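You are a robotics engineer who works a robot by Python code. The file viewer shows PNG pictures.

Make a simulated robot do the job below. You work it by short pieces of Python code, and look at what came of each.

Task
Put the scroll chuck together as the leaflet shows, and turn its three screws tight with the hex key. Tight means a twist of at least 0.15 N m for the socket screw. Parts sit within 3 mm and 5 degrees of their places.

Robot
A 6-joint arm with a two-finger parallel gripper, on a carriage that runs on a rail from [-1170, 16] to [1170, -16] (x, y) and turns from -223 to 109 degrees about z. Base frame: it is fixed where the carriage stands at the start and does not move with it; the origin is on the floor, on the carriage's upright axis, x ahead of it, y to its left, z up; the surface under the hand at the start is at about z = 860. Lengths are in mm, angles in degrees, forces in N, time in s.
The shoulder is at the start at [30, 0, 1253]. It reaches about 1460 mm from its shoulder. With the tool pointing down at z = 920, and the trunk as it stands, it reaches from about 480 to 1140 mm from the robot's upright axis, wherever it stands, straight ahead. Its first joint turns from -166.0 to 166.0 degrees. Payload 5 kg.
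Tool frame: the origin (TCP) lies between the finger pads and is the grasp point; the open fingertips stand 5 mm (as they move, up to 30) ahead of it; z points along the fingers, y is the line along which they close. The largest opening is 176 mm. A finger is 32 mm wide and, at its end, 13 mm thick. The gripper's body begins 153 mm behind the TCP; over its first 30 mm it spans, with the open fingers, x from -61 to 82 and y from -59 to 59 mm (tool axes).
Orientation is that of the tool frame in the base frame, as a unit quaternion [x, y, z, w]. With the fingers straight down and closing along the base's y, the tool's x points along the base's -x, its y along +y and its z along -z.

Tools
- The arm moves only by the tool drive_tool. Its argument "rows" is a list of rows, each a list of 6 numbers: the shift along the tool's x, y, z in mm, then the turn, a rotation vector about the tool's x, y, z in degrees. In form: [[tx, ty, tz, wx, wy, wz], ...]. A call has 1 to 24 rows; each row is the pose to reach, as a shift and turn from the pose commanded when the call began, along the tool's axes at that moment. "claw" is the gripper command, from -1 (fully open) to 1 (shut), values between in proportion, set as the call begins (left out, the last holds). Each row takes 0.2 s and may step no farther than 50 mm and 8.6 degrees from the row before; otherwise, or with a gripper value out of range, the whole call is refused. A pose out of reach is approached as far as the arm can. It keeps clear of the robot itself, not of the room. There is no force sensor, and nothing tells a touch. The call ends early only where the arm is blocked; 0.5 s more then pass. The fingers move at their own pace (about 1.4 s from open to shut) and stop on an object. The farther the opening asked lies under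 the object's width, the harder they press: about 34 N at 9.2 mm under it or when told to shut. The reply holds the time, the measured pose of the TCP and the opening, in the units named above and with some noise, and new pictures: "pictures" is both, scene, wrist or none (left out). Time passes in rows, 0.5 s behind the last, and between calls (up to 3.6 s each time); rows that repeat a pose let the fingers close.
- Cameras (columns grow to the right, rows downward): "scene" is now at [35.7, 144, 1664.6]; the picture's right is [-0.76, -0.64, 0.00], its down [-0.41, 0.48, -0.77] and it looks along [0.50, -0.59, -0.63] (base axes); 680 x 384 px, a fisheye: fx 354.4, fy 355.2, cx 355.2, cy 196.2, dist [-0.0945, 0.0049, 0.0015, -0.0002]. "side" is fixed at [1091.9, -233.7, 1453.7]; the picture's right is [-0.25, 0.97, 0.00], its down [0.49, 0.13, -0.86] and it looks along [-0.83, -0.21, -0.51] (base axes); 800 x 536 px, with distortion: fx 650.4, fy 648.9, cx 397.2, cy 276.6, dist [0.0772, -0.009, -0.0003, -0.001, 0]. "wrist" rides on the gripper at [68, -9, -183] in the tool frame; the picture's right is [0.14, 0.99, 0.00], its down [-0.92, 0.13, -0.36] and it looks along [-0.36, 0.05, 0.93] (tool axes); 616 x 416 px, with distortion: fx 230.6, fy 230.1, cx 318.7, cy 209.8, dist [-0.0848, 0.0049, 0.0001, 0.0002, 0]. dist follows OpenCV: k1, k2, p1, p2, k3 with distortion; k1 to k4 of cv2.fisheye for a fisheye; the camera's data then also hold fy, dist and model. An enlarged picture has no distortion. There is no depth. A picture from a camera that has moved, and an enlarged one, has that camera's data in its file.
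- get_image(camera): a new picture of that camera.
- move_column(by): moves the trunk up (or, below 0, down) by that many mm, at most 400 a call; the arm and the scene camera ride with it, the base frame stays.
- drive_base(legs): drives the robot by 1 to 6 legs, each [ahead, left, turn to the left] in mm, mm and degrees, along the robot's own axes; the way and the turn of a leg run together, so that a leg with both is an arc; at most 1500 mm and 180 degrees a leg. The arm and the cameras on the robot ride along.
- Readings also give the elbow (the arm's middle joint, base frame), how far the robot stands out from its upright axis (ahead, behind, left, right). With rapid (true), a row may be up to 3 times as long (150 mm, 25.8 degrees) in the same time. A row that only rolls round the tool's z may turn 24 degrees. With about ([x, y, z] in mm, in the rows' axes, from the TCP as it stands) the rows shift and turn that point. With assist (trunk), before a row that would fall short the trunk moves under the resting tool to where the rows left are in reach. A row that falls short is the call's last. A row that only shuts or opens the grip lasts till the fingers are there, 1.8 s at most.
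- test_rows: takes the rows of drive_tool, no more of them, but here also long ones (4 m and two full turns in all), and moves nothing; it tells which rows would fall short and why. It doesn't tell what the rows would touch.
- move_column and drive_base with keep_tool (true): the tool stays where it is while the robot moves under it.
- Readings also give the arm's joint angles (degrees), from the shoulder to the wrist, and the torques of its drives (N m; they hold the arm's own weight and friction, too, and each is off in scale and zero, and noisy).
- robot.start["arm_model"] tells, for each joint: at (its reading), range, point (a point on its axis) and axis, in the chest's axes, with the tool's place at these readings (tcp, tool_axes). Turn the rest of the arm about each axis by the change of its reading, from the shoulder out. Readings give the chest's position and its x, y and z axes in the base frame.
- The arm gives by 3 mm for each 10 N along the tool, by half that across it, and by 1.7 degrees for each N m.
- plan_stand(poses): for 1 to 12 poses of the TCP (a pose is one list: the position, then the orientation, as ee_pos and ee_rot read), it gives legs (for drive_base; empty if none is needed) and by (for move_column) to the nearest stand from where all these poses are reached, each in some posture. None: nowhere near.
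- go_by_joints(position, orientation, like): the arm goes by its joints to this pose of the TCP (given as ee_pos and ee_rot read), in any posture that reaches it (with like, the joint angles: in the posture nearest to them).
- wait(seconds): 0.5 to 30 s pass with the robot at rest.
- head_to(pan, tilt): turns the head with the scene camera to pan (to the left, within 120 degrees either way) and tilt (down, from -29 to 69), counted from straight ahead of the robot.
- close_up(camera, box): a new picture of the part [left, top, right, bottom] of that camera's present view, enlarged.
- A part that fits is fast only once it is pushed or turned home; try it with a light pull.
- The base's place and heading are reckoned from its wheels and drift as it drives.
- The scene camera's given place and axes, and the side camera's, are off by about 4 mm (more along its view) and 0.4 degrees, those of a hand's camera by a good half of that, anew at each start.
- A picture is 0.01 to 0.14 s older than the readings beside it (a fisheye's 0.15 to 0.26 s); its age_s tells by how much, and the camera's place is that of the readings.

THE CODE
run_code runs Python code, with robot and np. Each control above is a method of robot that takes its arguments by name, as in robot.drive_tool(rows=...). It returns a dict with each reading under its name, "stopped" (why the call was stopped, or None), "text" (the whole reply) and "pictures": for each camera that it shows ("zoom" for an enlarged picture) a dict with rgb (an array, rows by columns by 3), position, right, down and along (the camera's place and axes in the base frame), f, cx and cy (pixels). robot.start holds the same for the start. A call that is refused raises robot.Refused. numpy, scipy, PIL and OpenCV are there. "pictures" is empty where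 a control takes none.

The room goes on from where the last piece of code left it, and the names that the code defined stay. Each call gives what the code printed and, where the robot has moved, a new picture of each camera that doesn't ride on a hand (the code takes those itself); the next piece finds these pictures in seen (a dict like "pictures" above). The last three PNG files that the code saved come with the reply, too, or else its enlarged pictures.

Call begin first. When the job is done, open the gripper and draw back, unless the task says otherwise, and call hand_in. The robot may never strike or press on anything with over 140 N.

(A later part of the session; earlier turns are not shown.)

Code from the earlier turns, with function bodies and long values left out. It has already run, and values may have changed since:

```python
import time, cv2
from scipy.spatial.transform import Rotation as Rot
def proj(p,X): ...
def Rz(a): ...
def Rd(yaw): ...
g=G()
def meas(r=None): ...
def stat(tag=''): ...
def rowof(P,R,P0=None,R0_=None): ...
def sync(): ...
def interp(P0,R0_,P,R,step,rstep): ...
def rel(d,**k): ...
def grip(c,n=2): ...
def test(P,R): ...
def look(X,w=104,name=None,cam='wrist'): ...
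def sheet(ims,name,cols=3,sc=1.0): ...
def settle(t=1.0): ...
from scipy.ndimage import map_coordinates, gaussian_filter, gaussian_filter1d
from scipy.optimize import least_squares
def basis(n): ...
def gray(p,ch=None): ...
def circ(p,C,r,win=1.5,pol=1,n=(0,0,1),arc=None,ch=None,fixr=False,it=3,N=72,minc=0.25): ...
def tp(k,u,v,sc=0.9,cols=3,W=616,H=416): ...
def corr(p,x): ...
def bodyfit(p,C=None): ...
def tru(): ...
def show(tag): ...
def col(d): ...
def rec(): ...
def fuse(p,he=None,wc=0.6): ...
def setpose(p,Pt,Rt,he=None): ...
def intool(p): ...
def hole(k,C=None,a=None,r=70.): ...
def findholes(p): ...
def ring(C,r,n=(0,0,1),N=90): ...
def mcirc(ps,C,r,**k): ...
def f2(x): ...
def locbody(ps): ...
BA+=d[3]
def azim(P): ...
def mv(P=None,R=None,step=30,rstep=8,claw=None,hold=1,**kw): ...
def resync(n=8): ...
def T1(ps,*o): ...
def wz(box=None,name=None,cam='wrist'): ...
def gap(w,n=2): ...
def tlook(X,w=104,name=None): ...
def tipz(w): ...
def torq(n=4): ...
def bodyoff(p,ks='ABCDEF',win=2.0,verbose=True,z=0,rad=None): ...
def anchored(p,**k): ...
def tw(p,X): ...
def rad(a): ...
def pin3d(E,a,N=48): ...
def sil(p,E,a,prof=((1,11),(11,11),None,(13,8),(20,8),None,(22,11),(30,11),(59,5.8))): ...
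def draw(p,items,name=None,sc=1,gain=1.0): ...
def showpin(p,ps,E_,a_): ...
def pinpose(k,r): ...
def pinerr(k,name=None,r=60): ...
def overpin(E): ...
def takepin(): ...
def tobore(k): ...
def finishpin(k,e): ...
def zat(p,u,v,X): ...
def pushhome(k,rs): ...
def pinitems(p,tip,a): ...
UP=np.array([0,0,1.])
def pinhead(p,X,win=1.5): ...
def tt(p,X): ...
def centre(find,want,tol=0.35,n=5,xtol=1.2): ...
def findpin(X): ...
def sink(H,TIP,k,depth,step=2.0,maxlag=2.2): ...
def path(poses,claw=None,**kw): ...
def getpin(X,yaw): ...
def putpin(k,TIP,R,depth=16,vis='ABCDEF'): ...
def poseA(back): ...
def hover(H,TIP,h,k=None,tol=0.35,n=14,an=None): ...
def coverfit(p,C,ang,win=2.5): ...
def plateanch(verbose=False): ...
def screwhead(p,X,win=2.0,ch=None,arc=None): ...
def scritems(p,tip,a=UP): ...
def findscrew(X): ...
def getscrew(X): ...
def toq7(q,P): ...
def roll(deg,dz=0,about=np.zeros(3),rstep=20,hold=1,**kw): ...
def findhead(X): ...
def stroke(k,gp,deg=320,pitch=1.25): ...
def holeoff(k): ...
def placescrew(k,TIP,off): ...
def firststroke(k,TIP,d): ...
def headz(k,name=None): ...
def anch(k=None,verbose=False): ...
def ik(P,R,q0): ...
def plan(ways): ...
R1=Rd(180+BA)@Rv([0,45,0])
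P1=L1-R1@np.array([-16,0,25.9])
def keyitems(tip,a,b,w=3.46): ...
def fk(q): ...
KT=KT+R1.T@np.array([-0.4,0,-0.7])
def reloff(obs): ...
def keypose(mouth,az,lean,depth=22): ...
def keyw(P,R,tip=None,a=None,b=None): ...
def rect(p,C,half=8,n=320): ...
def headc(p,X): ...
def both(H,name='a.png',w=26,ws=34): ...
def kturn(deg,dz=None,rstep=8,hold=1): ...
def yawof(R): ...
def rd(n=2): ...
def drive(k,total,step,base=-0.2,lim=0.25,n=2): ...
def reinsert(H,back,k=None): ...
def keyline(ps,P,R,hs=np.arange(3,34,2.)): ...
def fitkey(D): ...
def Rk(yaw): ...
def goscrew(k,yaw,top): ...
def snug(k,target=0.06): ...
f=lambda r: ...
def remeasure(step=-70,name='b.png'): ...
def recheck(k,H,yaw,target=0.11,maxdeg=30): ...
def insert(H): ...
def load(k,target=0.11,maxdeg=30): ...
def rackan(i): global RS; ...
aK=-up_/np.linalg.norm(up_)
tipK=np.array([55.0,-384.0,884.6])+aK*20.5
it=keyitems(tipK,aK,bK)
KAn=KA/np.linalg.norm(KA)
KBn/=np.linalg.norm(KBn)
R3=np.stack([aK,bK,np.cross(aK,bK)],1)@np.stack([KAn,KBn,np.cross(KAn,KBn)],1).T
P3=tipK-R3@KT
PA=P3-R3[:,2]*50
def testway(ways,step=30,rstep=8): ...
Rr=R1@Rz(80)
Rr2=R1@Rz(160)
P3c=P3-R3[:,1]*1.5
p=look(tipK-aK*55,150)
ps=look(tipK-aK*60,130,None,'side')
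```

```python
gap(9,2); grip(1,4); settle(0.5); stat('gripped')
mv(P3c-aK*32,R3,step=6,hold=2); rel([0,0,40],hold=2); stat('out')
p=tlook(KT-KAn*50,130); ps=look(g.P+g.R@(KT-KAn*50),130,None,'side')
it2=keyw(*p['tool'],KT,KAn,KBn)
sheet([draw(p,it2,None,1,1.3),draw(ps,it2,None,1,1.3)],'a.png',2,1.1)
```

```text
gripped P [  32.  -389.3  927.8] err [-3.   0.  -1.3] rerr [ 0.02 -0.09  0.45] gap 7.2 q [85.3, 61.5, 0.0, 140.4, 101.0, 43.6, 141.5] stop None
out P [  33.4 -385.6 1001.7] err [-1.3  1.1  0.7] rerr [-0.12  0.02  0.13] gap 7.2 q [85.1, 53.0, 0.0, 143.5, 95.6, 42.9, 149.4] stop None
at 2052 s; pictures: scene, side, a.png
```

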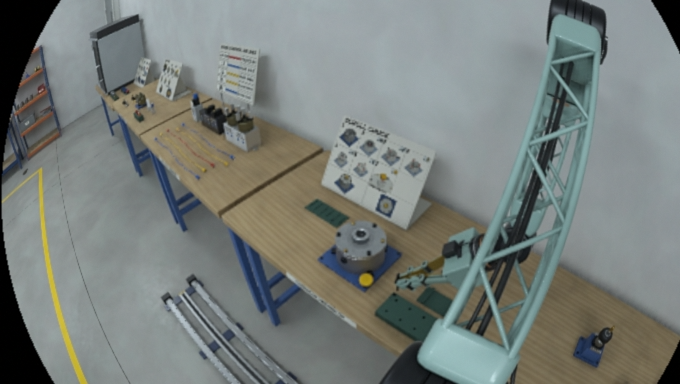

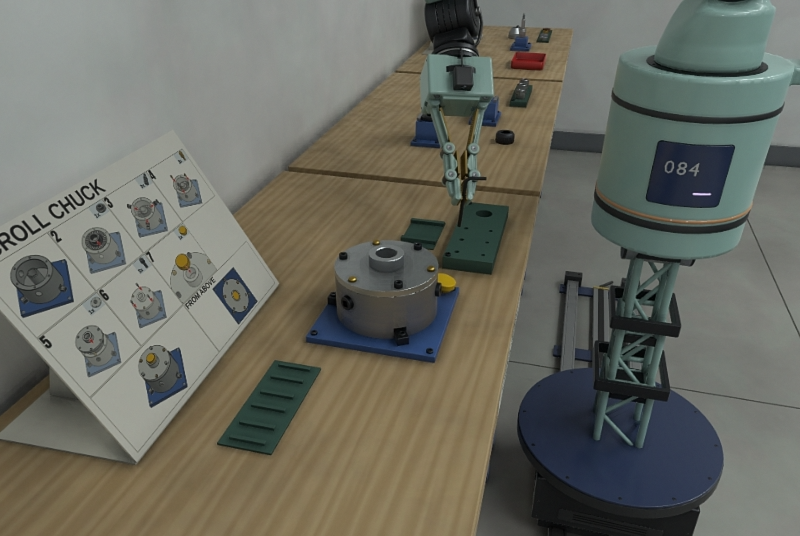

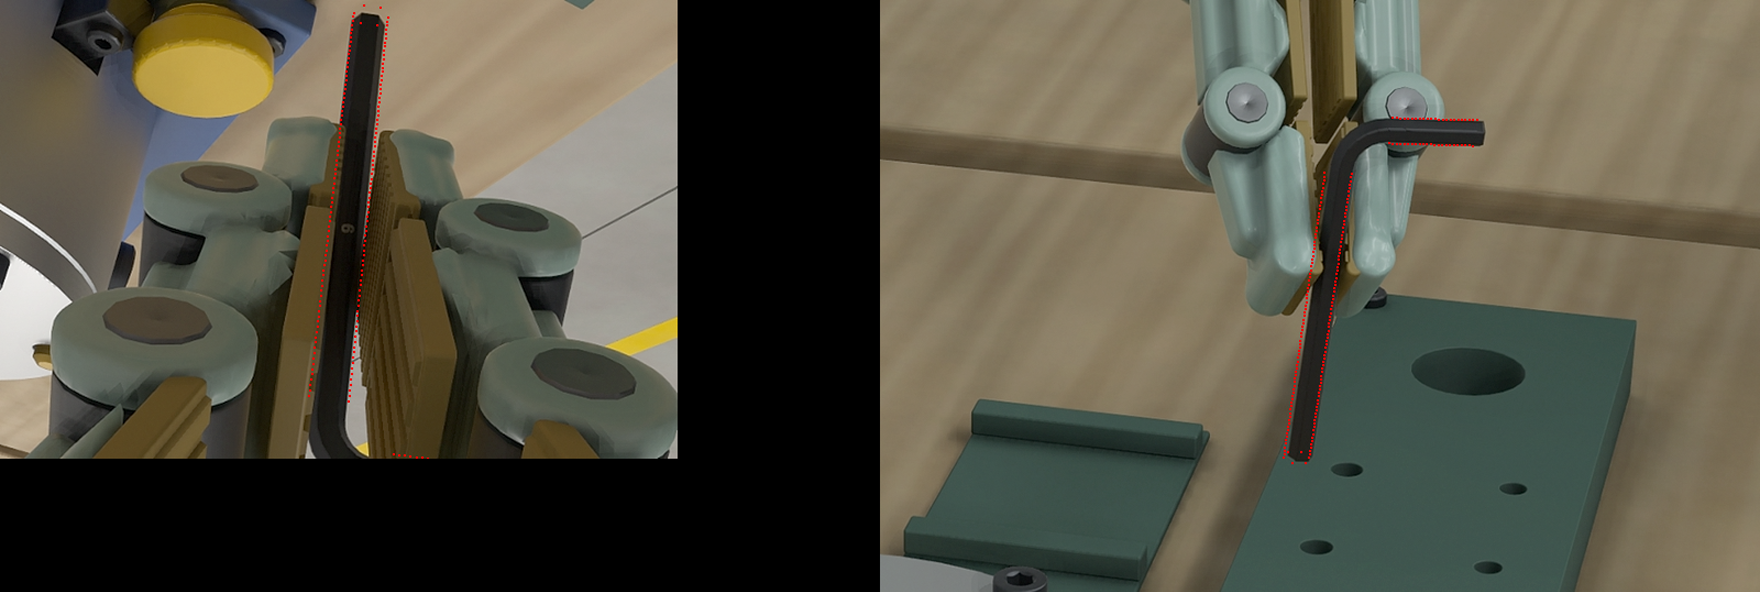

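```python
KT3=KT+np.array([-1.5,0,0.6])
plan([([10,-480,1030],Rr2),([10,-480,1030],Rr),([10,-480,1030],R1),(P1+[0,0,60],R1),(P1,R1)])
mv([10,-480,1030],Rr2,step=20,rstep=4,hold=0); roll(-160,hold=1); 
mv(P1+[0,0,80],R1,step=20,hold=0); mv(P1+[0,0,22],R1,step=12,hold=3); settle(0.5); stat()
p=tlook(KT3-KAn*40,150); ps=look(g.P+g.R@(KT3-KAn*50)-[0,0,8],80,None,'side')
it2=keyw(*p['tool'],KT3,KAn,KBn); print(tw(p,KT3),tw(p,KT3-KAn*93))
home=keyitems([2,-454.4,874.2],Rz(BA)@[1,0,0],Rz(BA)@[0,-1,0])
sheet([draw(p,it2+home,None,1,1.3),draw(ps,it2+home,None,1,1.3)],'a.png',2,1.1)
```

```text
[  10. -480. 1030.] [ 90.  50.   0. 142. 102.  46. 144.] max q4 144 |q5| 102 |q7| 149 min|q6| 43 step 2
[  10. -480. 1030.] [ 90.  50.   0. 142. 102.  46.  64.] max q4 142 |q5| 102 |q7| 144 min|q6| 46 step 4
[  10. -480. 1030.] [ 90.  50.   0. 142. 102.  46. -16.] max q4 142 |q5| 102 |q7| 64 min|q6| 46 step 4
[ -63. -454.  955.] [ 99.  59.   0. 142. 103.  46. -29.] max q4 142 |q5| 103 |q7| 29 min|q6| 46 step 2
[ -63. -454.  895.] [ 99.  66.   0. 139. 106.  47. -35.] max q4 142 |q5| 106 |q7| 35 min|q6| 46 step 2
 P [ -63.9 -453.   915.3] err [-0.9  0.6 -1.8] rerr [0.31 0.22 0.11] gap 7.2 q [99.0, 63.0, 0.0, 139.5, 103.7, 45.8, -31.4] stop None
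[   0.56 -453.83  893.11] [ -92.43 -452.76  893.45]
at 2060 s; pictures: scene, side, a.png
```

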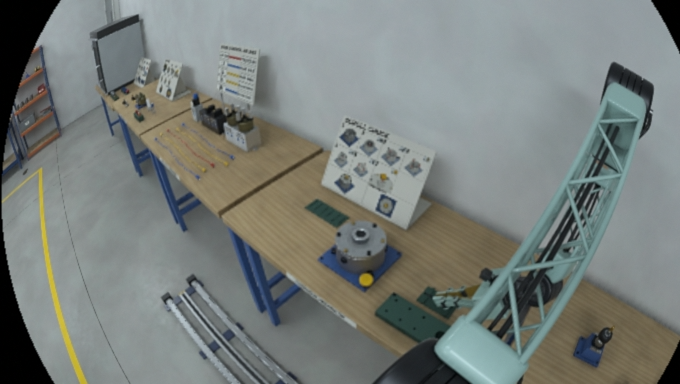

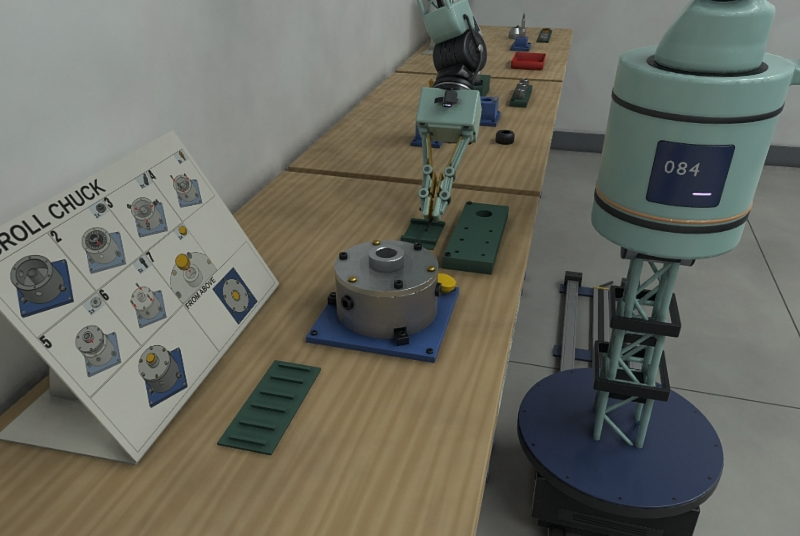

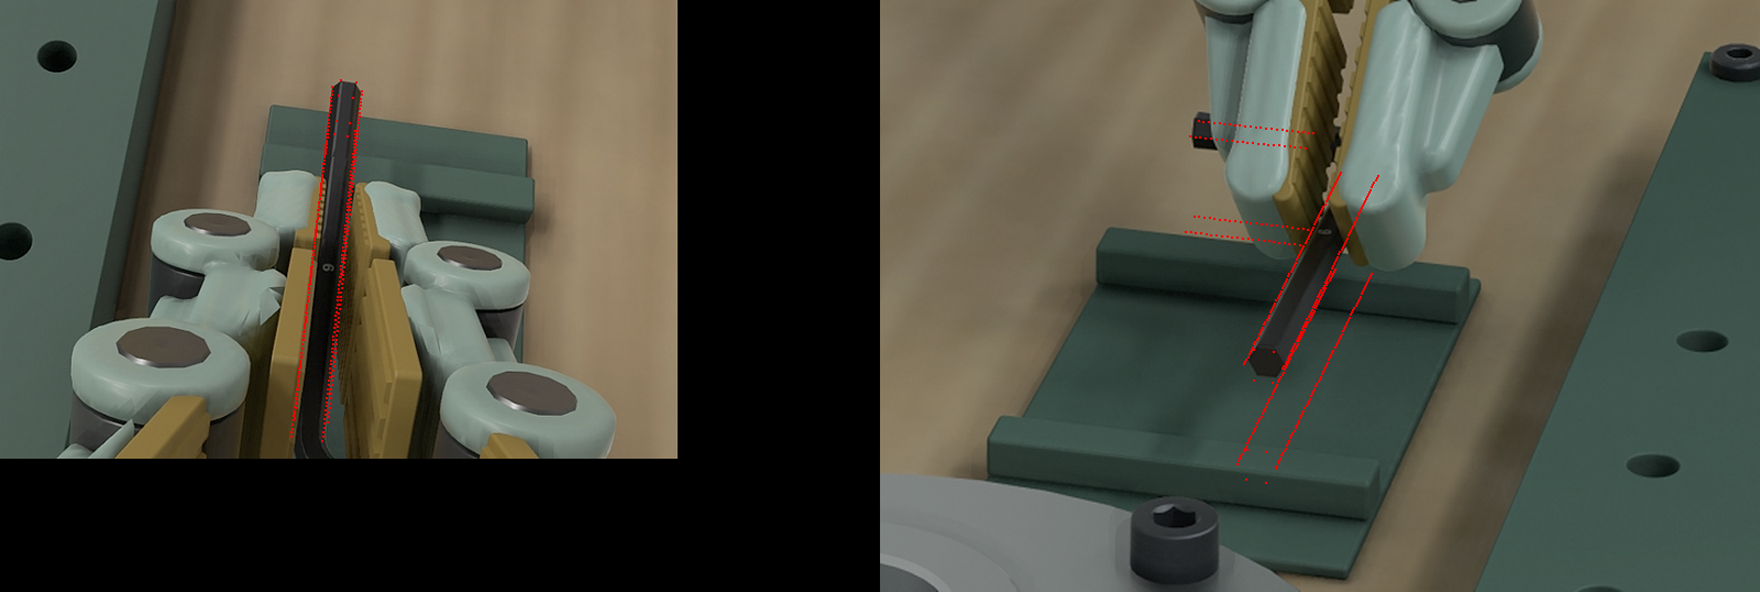

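```python
rel([1.3,-0.5,-14],hold=2); rel([0,0,-4.5],hold=2); settle(0.5)
p=tlook(KT3-KAn*40,150); ps=look(np.array([-45,-460,878.]),70,None,'side')
print(tw(p,KT3),tw(p,KT3-KAn*93),g.r['joint torques'])
sheet([draw(p,home,None,1,1.3),draw(ps,home,None,1,1.5)],'a.png',2,1.1)
```

```text
[   1.3  -454.61  875.13] [ -91.69 -453.48  875.49] [1.6, -52.9, 1.95, 7.52, -1.0, 1.28, -0.46]
at 2062 s; pictures: scene, side, a.png
```

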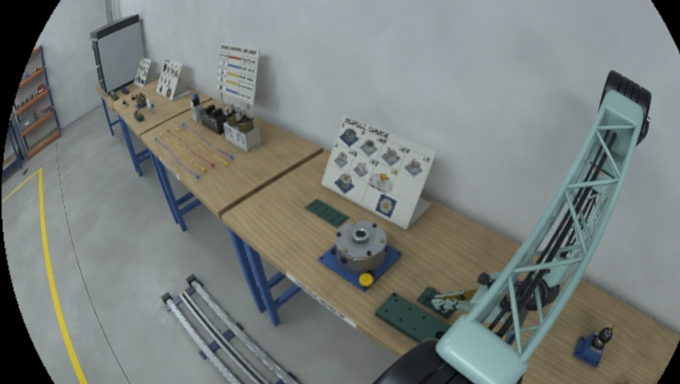

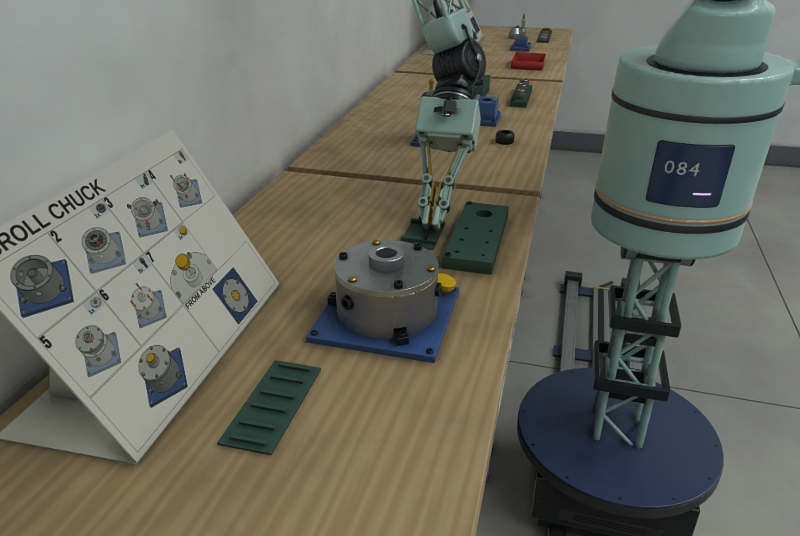

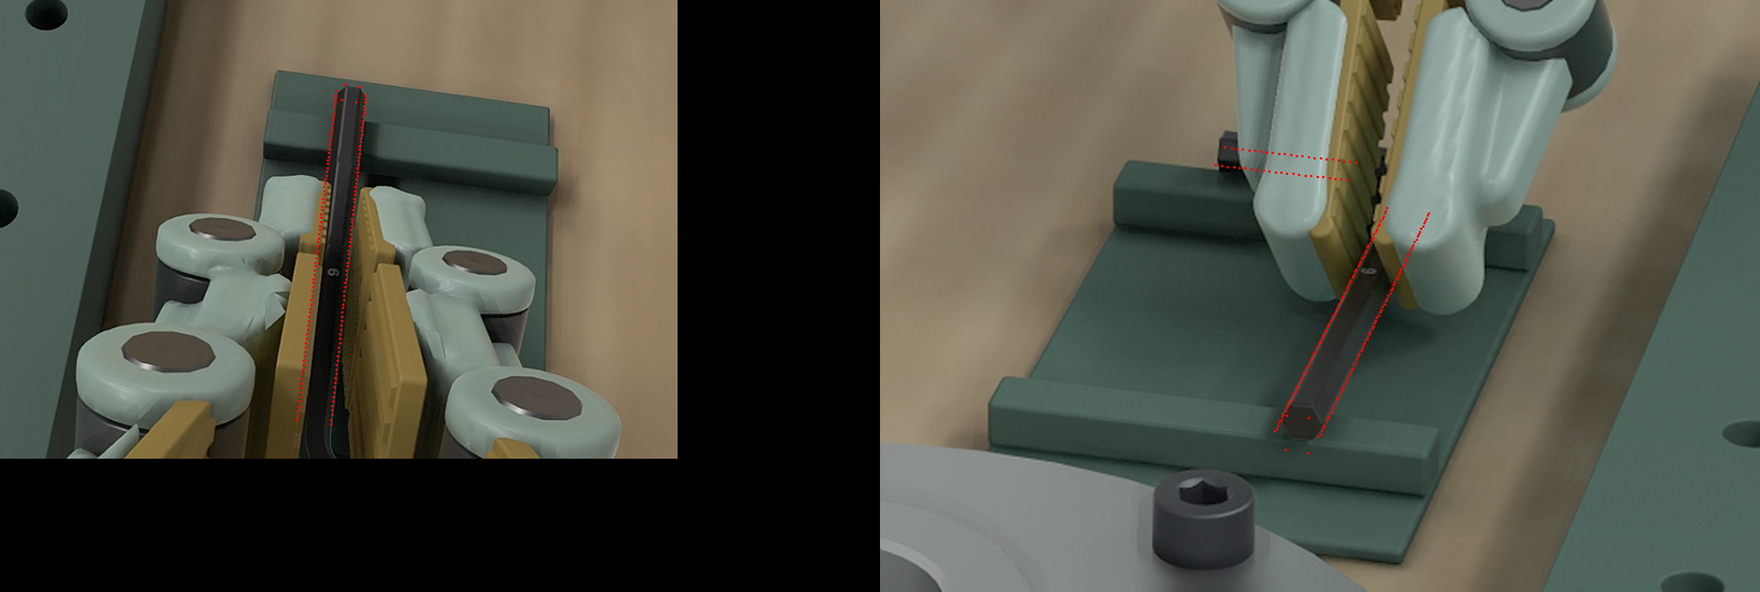

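```python
rel([0.7,0,-1.7],hold=3); settle(0.5); print(g.r['joint torques'])
ps0=look(np.array([-45,-460,878.]),70,None,'side')
gap(11,3); gap(17,2); settle(0.5)
rel([0,0,25],hold=0); rel([0,0,45],hold=2)
p=look(np.array([-45,-460,874.]),150); ps=look(np.array([-45,-460,878.]),70,None,'side')
sheet([draw(p,home,None,1,1.3),draw(ps,home,None,1,1.5),draw(ps0,home,None,1,1.5)],'a.png',2,1.0)
```

```text
[0.72, -51.0, 1.53, 6.31, -0.72, 0.59, -0.22]
at 2068 s; pictures: scene, side, a.png
```

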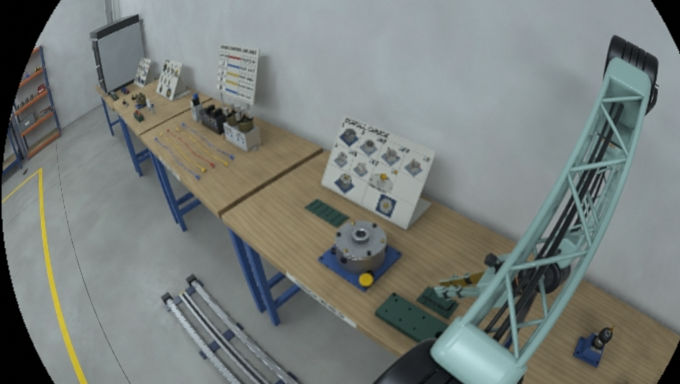

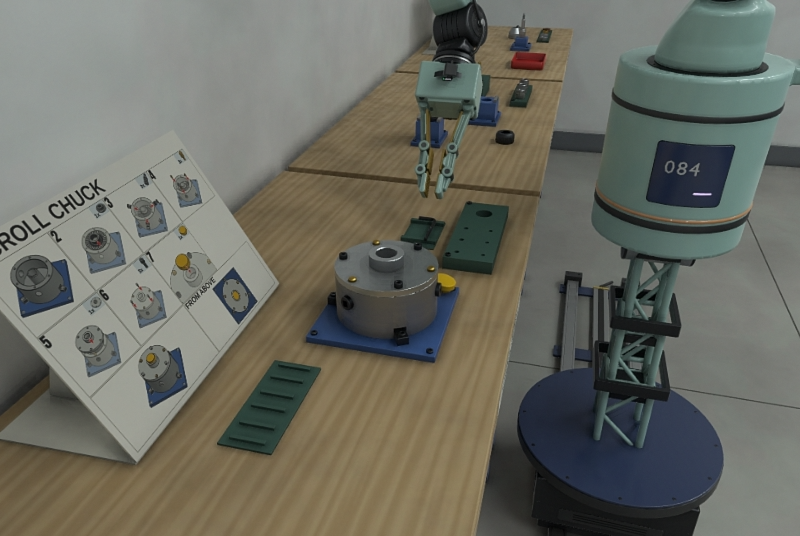

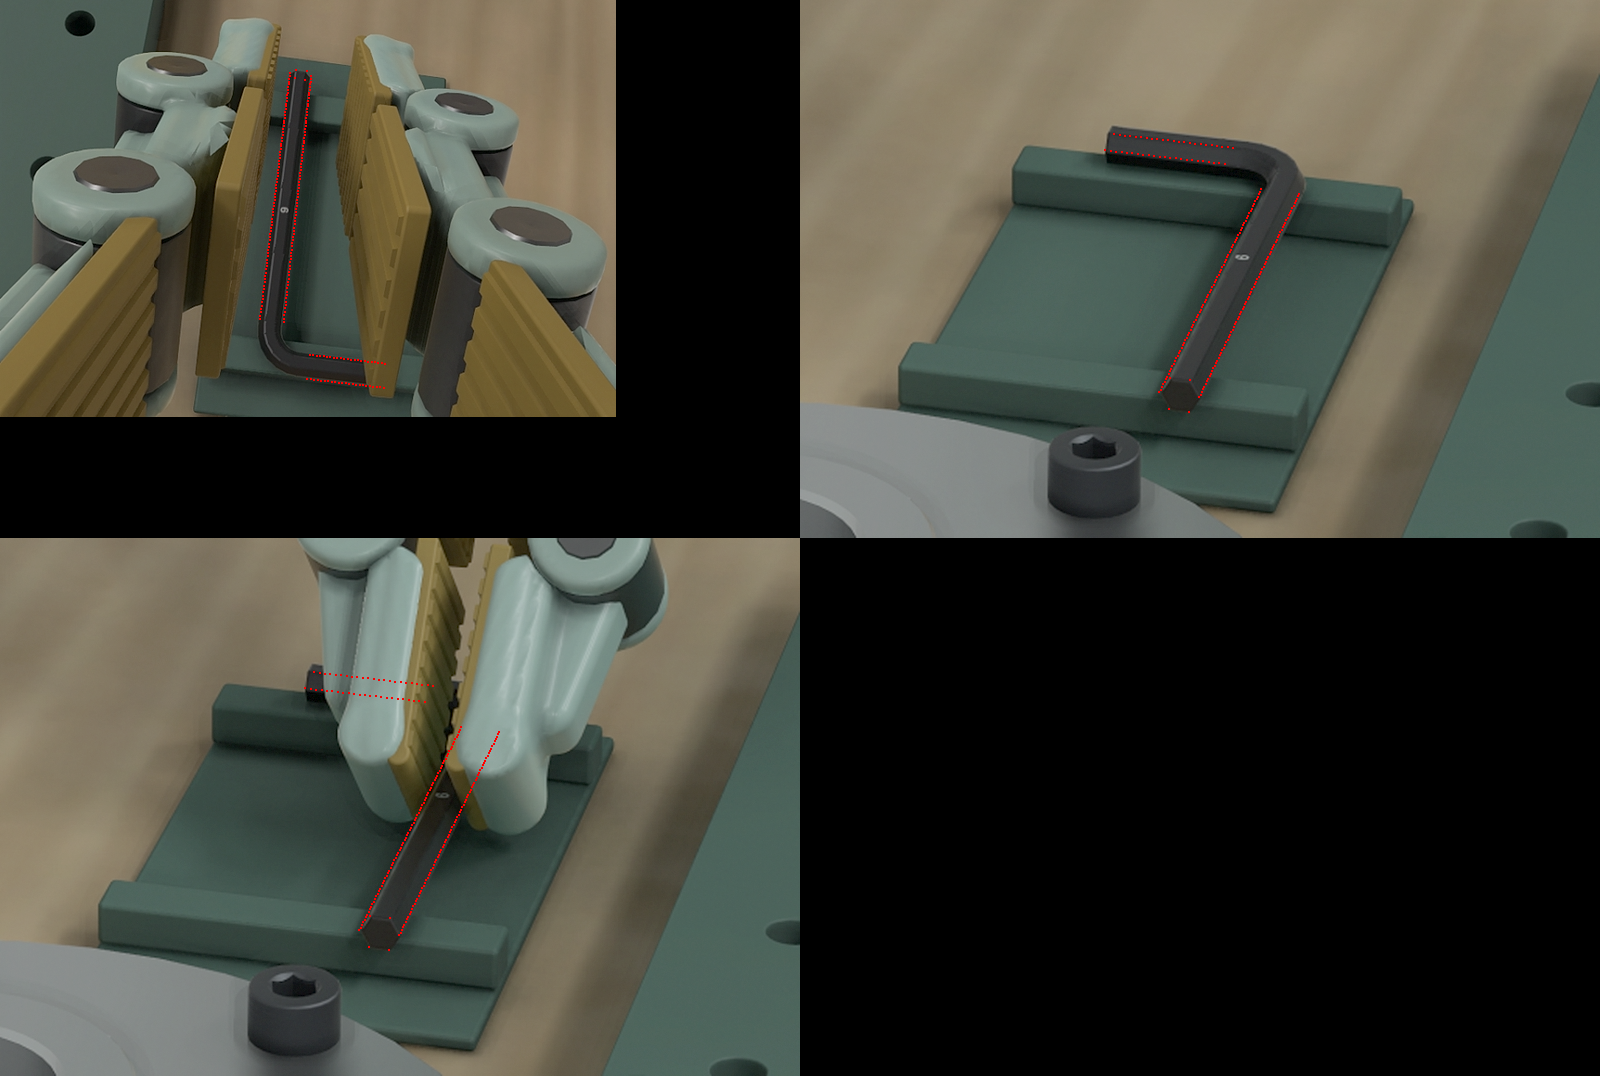

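```python
mv([0,-540,1080],R1,step=25,hold=0); mv([0,-540,1100],Rd(-170),rstep=3,hold=1); stat()
mv([60,-500,1250],Rd(-170),hold=0); col(-180); g.dz=-80; gap(70,3); resync(); stat()
l1=wz([130,215,270,335],None,'side'); l2=wz([120,325,210,415],None,'side')
CAP=np.array([170,-388,890.]); c3=look(CAP-[0,0,6],50,None,'side')
sheet([l1,l2,c3],'a.png',2,1.0)
```

```text
P [   0.7 -540.2 1099.6] err [ 0.7 -0.2 -0.4] rerr [-0.08 -0.35 -0.13] gap 16.8 q [67.4, 33.8, 0.0, 128.2, 0.8, 17.8, 101.5] stop None
resync [-0.44 -0.2   1.84] [0.84 0.85 0.54] [-0.03  0.03  0.02]
 P [  59.3 -500.2 1070.7] err [ 0.2 -1.   0.9] rerr [ 0.03 -0.03 -0.02] gap 69.4 q [60.3, 20.8, 0.0, 124.3, 0.0, 35.2, 109.4] stop None
at 2087 s; pictures: scene, side, a.png
```

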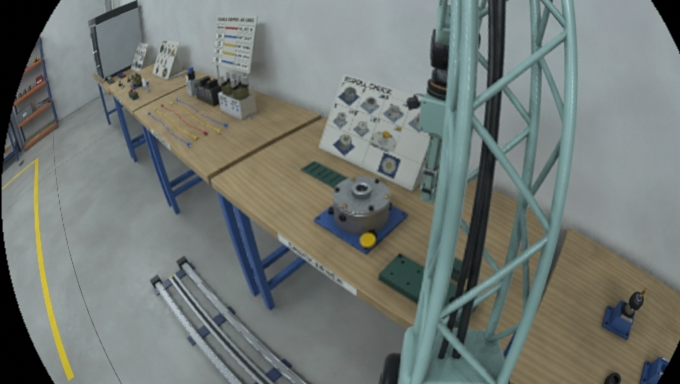

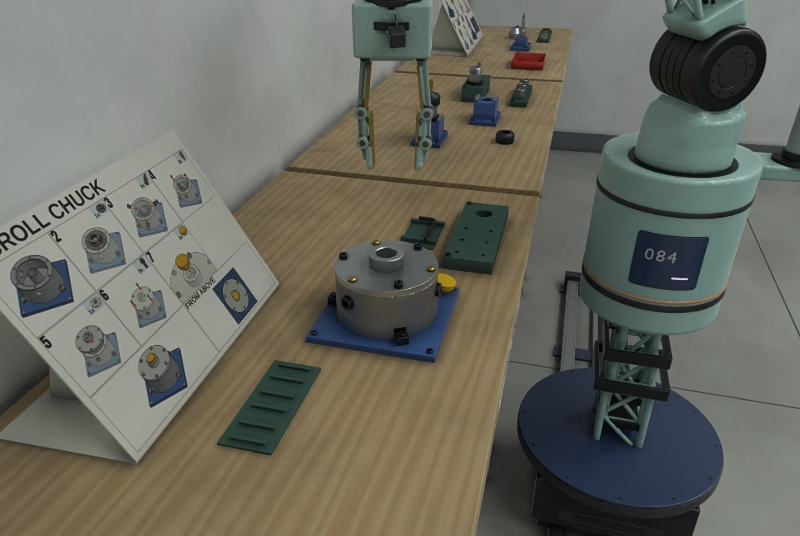

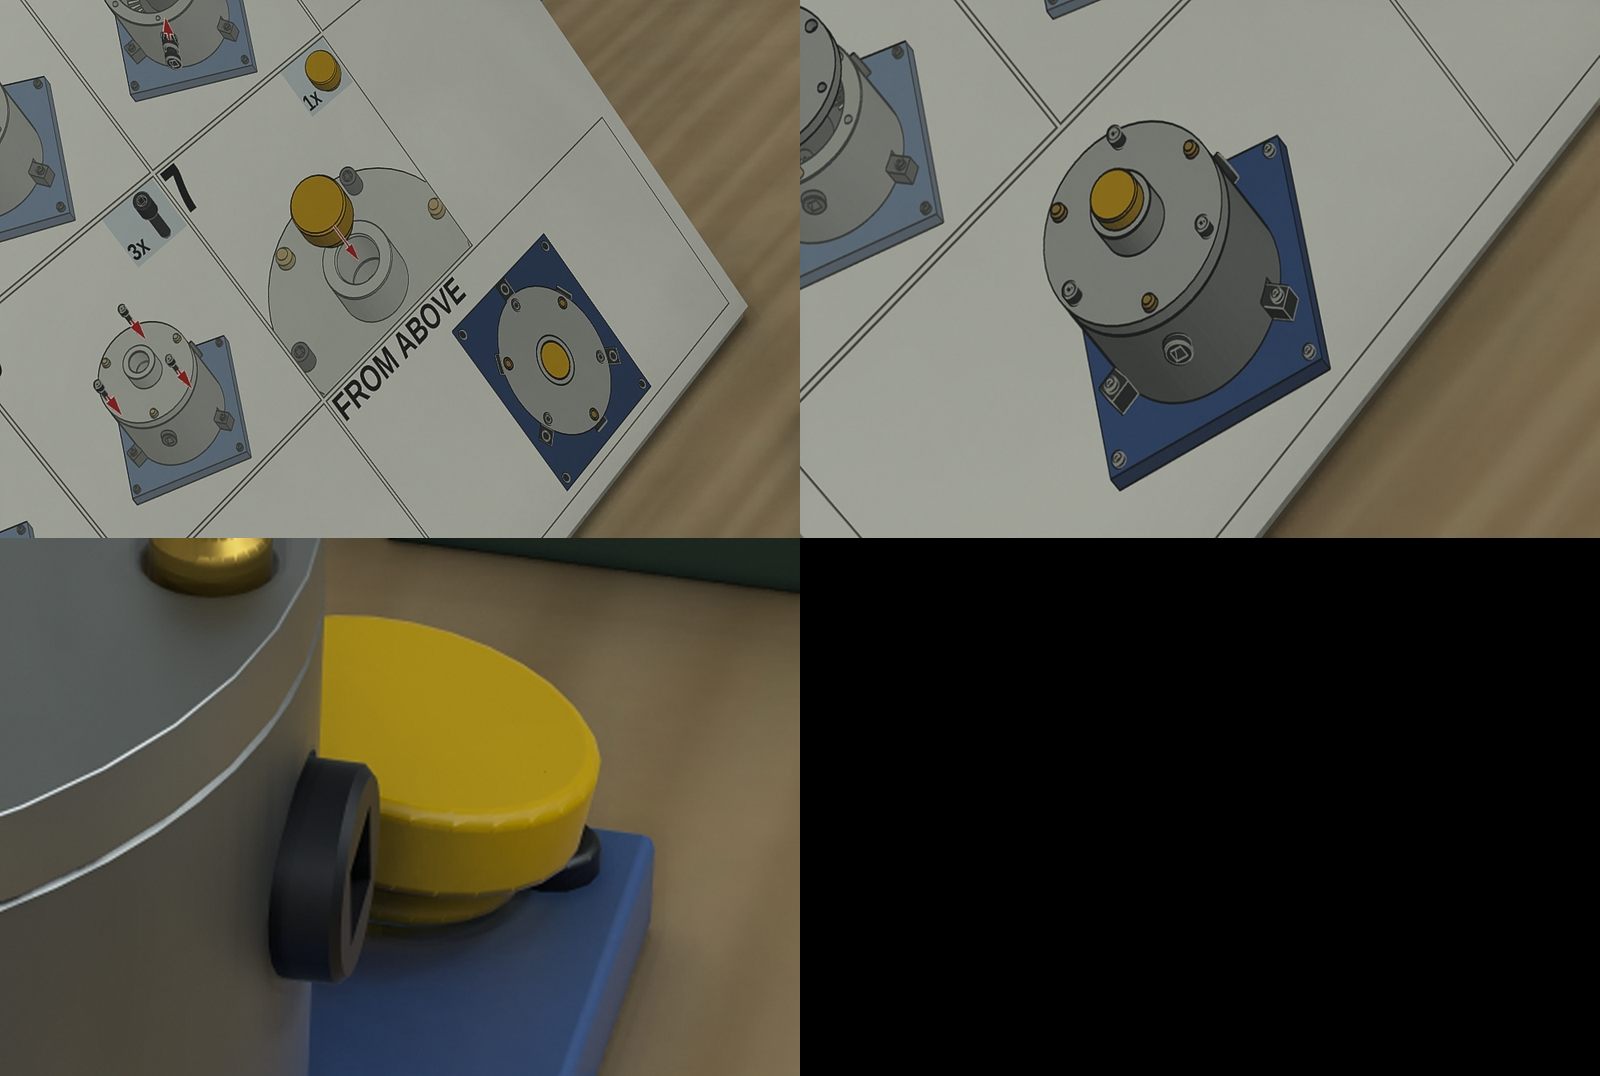

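```python
CV=[]
for yaw,P in [(-150,[150,-400,1030]),(-90,[165,-365,1030]),(-40,[140,-350,1030]),(20,[125,-385,1030])]:
    mv(P,Rd(yaw),step=30,hold=3); settle(0.5)
    try: p0=anch(None,True)
    except Exception as e: p0=wz(); print(e)
    CV.append(setpose(look(CAP,75),*p0['tool']))
sheet([draw(v,[],None,1,1.3) for v in CV],'a.png',2,1.4)
```

```text
landmarks 4 [ 0.23  0.02 -0.58] 0.74
landmarks 3 [ 0.14 -0.44  0.67] 0.53
landmarks 5 [-0.09 -0.28  0.62] 0.79
landmarks 3 [0.14 0.18 0.04] 0.49
at 2097 s; pictures: scene, side, a.png
```

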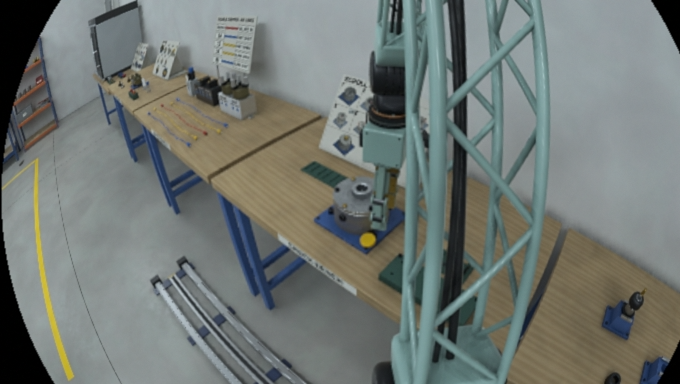

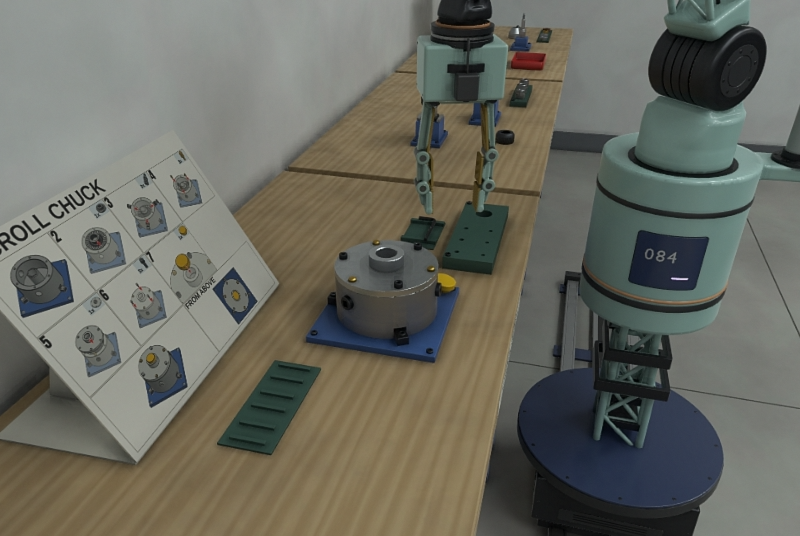

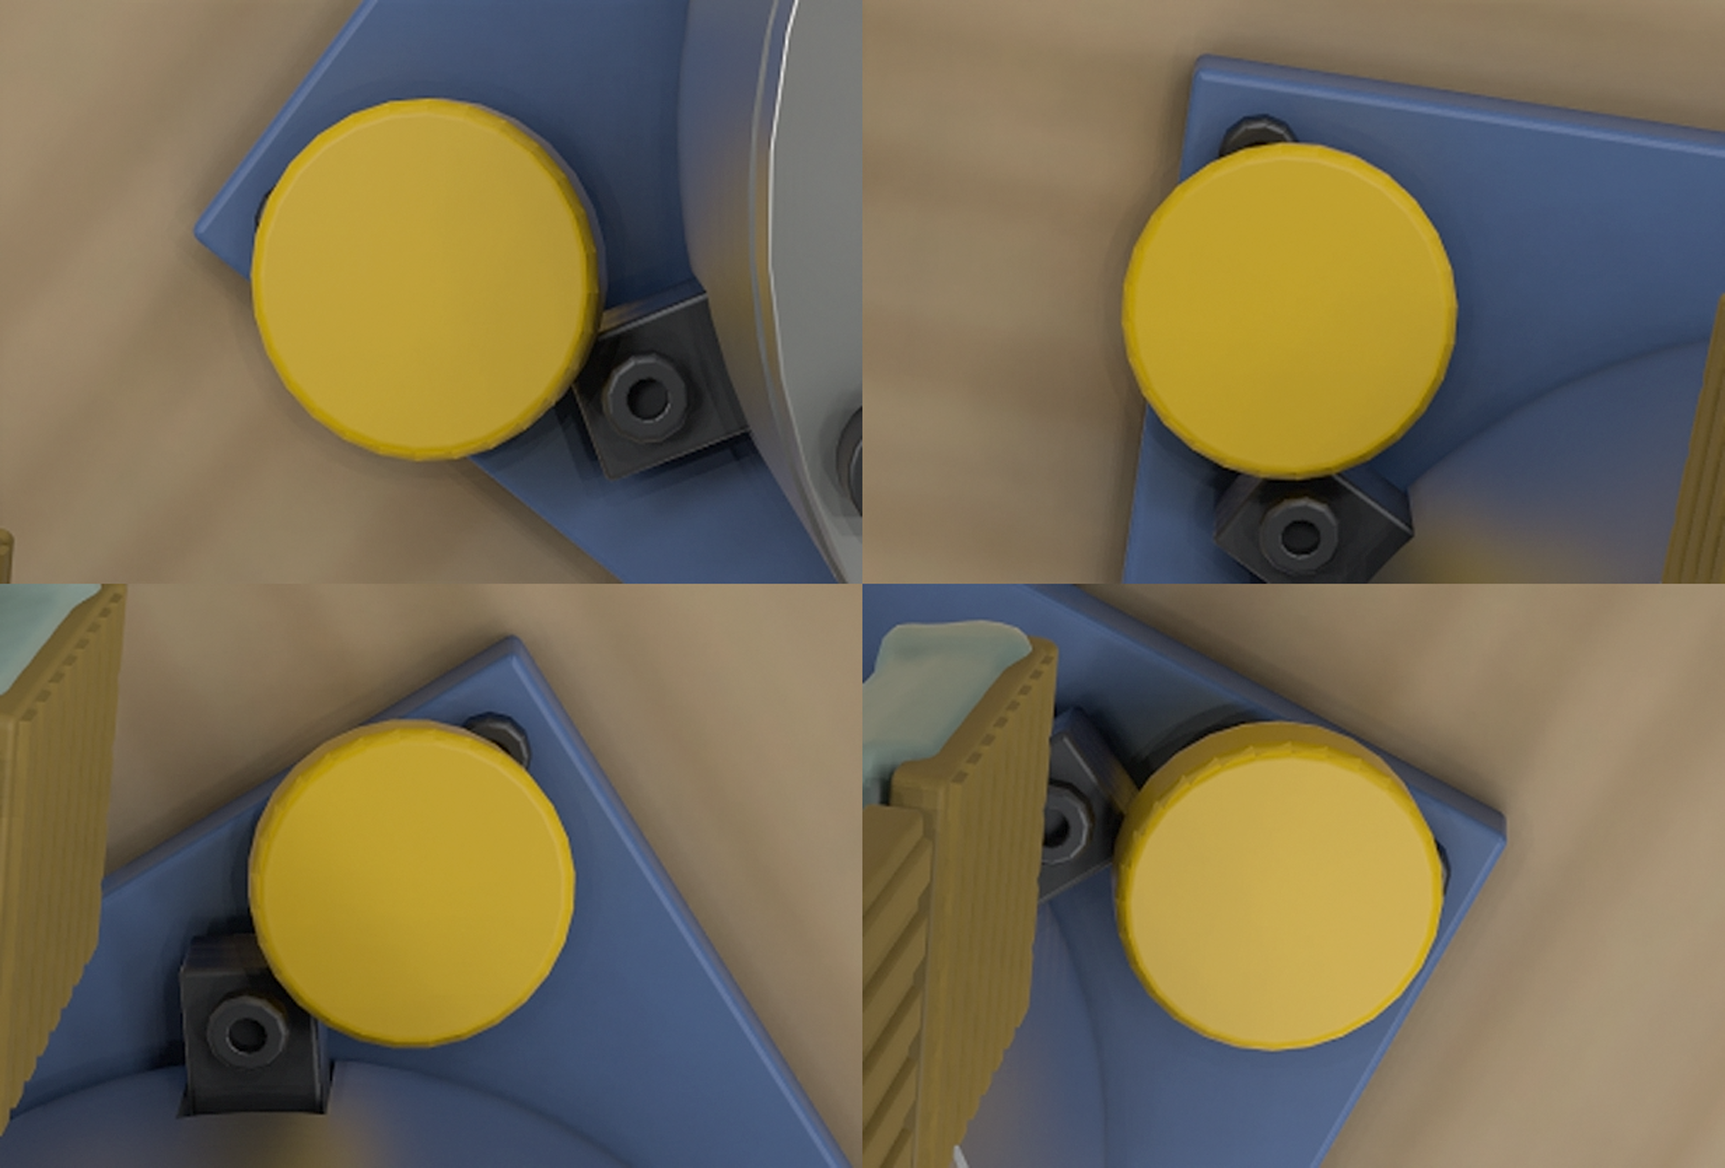

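```python
from scipy.spatial import ConvexHull
def ymask(p):
    r=p['rgb'].astype(float); s=(np.minimum(r[...,0],r[...,1]*1.25)-r[...,2])/(r[...,0]+10)
    return s
def youtline(p,X,th=0.52):
    s=gaussian_filter(ymask(p),0.8); m=(s>th).astype(np.uint8); m=cv2.morphologyEx(m,cv2.MORPH_OPEN,np.ones((5,5),np.uint8))
    n,lab=cv2.connectedComponents(m); u,v=proj(p,X)[0].round().astype(int); m=(lab==lab[v,u]).astype(np.uint8)
    c=max(cv2.findContours(m,cv2.RETR_EXTERNAL,cv2.CHAIN_APPROX_NONE)[0],key=len)[:,0,:].astype(float); return c[::4]
def capmodel(x,N=96):
    C=x[:3]; n=np.array([x[3],x[4],1.]); n/=np.linalg.norm(n); a,b,_=basis(n); t=np.linspace(0,2*np.pi,N,endpoint=False); D=np.cos(t)[:,None]*a+np.sin(t)[:,None]*b
    R,h=x[5],x[6]
    return [C+D*(R-1.0),C-n*0.3+D*(R-0.3),C-n*1.0+D*R,C-n*h+D*R],n
def hulld(p,pts,uv):
    e=ConvexHull(proj(p,pts)).equations; return (uv@e[:,:2].T+e[:,2]).max(1)
c3=look(CAP-[0,0,4],50,None,'side')
O=[(v,youtline(v,CAP)) for v in CV]; os_=youtline(c3,CAP+[0,8,0]); 
print(os_.min(0),os_.max(0))
os_=os_[(os_[:,0]>385)&((os_[:,1]<proj(c3,CAP)[0][1]+110))|((os_[:,0]>335)&(os_[:,1]<proj(c3,CAP)[0][1]-60))]
O.append((c3,os_))
def ff(x):
    M,n=capmodel(x); pts=np.vstack(M)
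    return np.concatenate([(hulld(p,pts,uv)+0.5)*np.linalg.norm(CAP-p['position'])/p['f'] for p,uv in O])
s=least_squares(ff,[*CAP,0,0,21,10],loss='cauchy',f_scale=0.2); XC=s.x; M,nC=capmodel(XC,48)
print(XC,nC,np.degrees(np.arccos(nC[2])),np.degrees(np.arctan2(nC[1],nC[0])),np.median(abs(s.fun)))
sheet([draw(p,[M[0],M[3]],None,1,1.3) for p,_ in O],'a.png',3,0.8)
```

```text
[319. 101.] [600. 380.]
[ 170.84 -387.4   892.1    -0.06    0.18   20.94    8.24] [-0.06  0.18  0.98] 10.768679678540858 108.18612912098601 0.12293958934468147
at 2097 s; pictures: a.png
```

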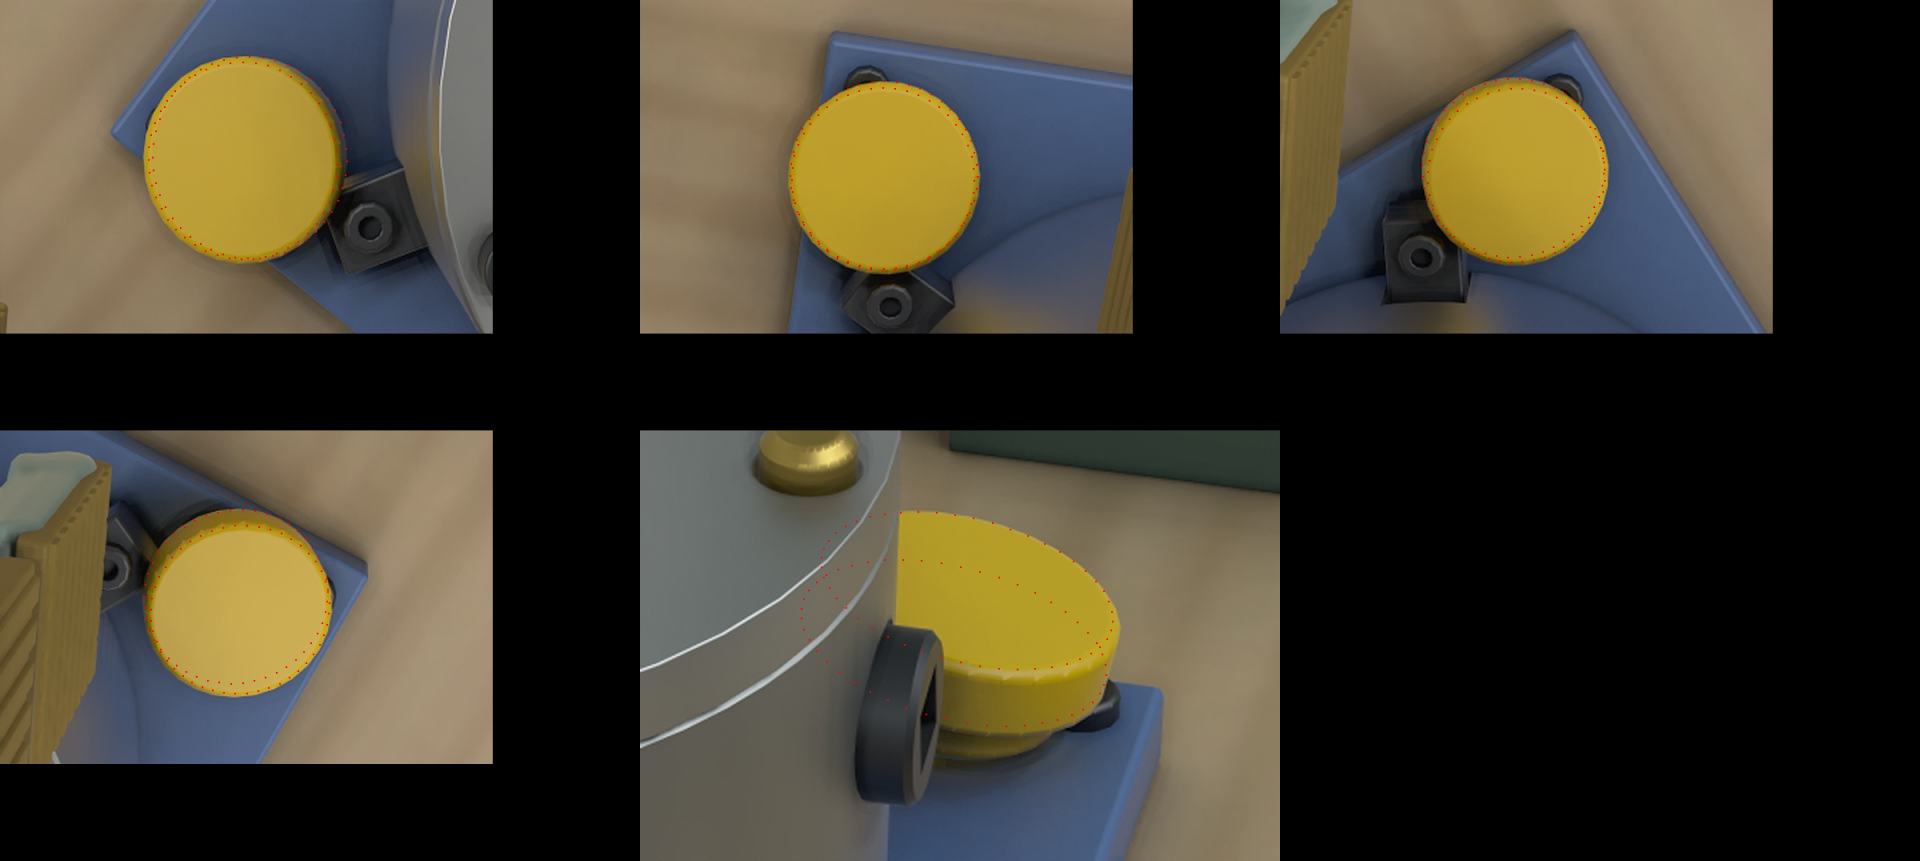

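```python
CC=XC[:3].copy()
ax=np.cross(UP,nC); RC=Rot.from_rotvec(ax/np.linalg.norm(ax)*np.arccos(nC[2])).as_matrix()@Rd(-60)
PC=CC+nC*(tipz(42)-8.0)
print(test(PC+nC*100,RC),test(PC,RC))
mv(PC+nC*115,RC,step=25,rstep=6,hold=1); gap(54,2)
mv(PC+nC*25,RC,step=12,hold=3); settle(0.5); stat()
def caprel(C0,n0,w=130):
    p=look(C0,w); uv=youtline(p,C0); 
    # keep outline points near the model only
    x0=np.r_[C0,n0[0]/n0[2],n0[1]/n0[2],21.0,9.0]
    d=hulld(p,np.vstack(capmodel(x0)[0]),uv); uv=uv[abs(d)<14]
    a,b,_=basis(n0)
    f=lambda y:hulld(p,np.vstack(capmodel(np.r_[C0+a*y[0]+b*y[1],x0[3:]])[0]),uv)+0.5
    s=least_squares(f,[0,0],loss='cauchy',f_scale=0.7); X=C0+a*s.x[0]+b*s.x[1]
    return p,X,np.median(abs(s.fun))
p,X,r=caprel(CC,nC); print(X,tt(p,X),r)
ps=look(CC+[0,0,20],110,None,'side')
sheet([draw(p,[ring(X,21,N=40)],None,1,1.3),draw(ps,[],None,1,1.3)],'a.png',2,1.1)
```

```text
every row is in reach every row is in reach
 P [ 167.4 -379.7  937.6] err [-0.7 -0.6 -0.3] rerr [-0.2   0.25  0.2 ] gap 53.7 q [40.5, 29.2, 0.0, 139.5, -69.6, 6.1, 87.9] stop None
[ 171.13 -387.25  892.09] [ 0.01  0.9  46.62] 0.7328893525357216
at 2104 s; pictures: scene, side, a.png
```

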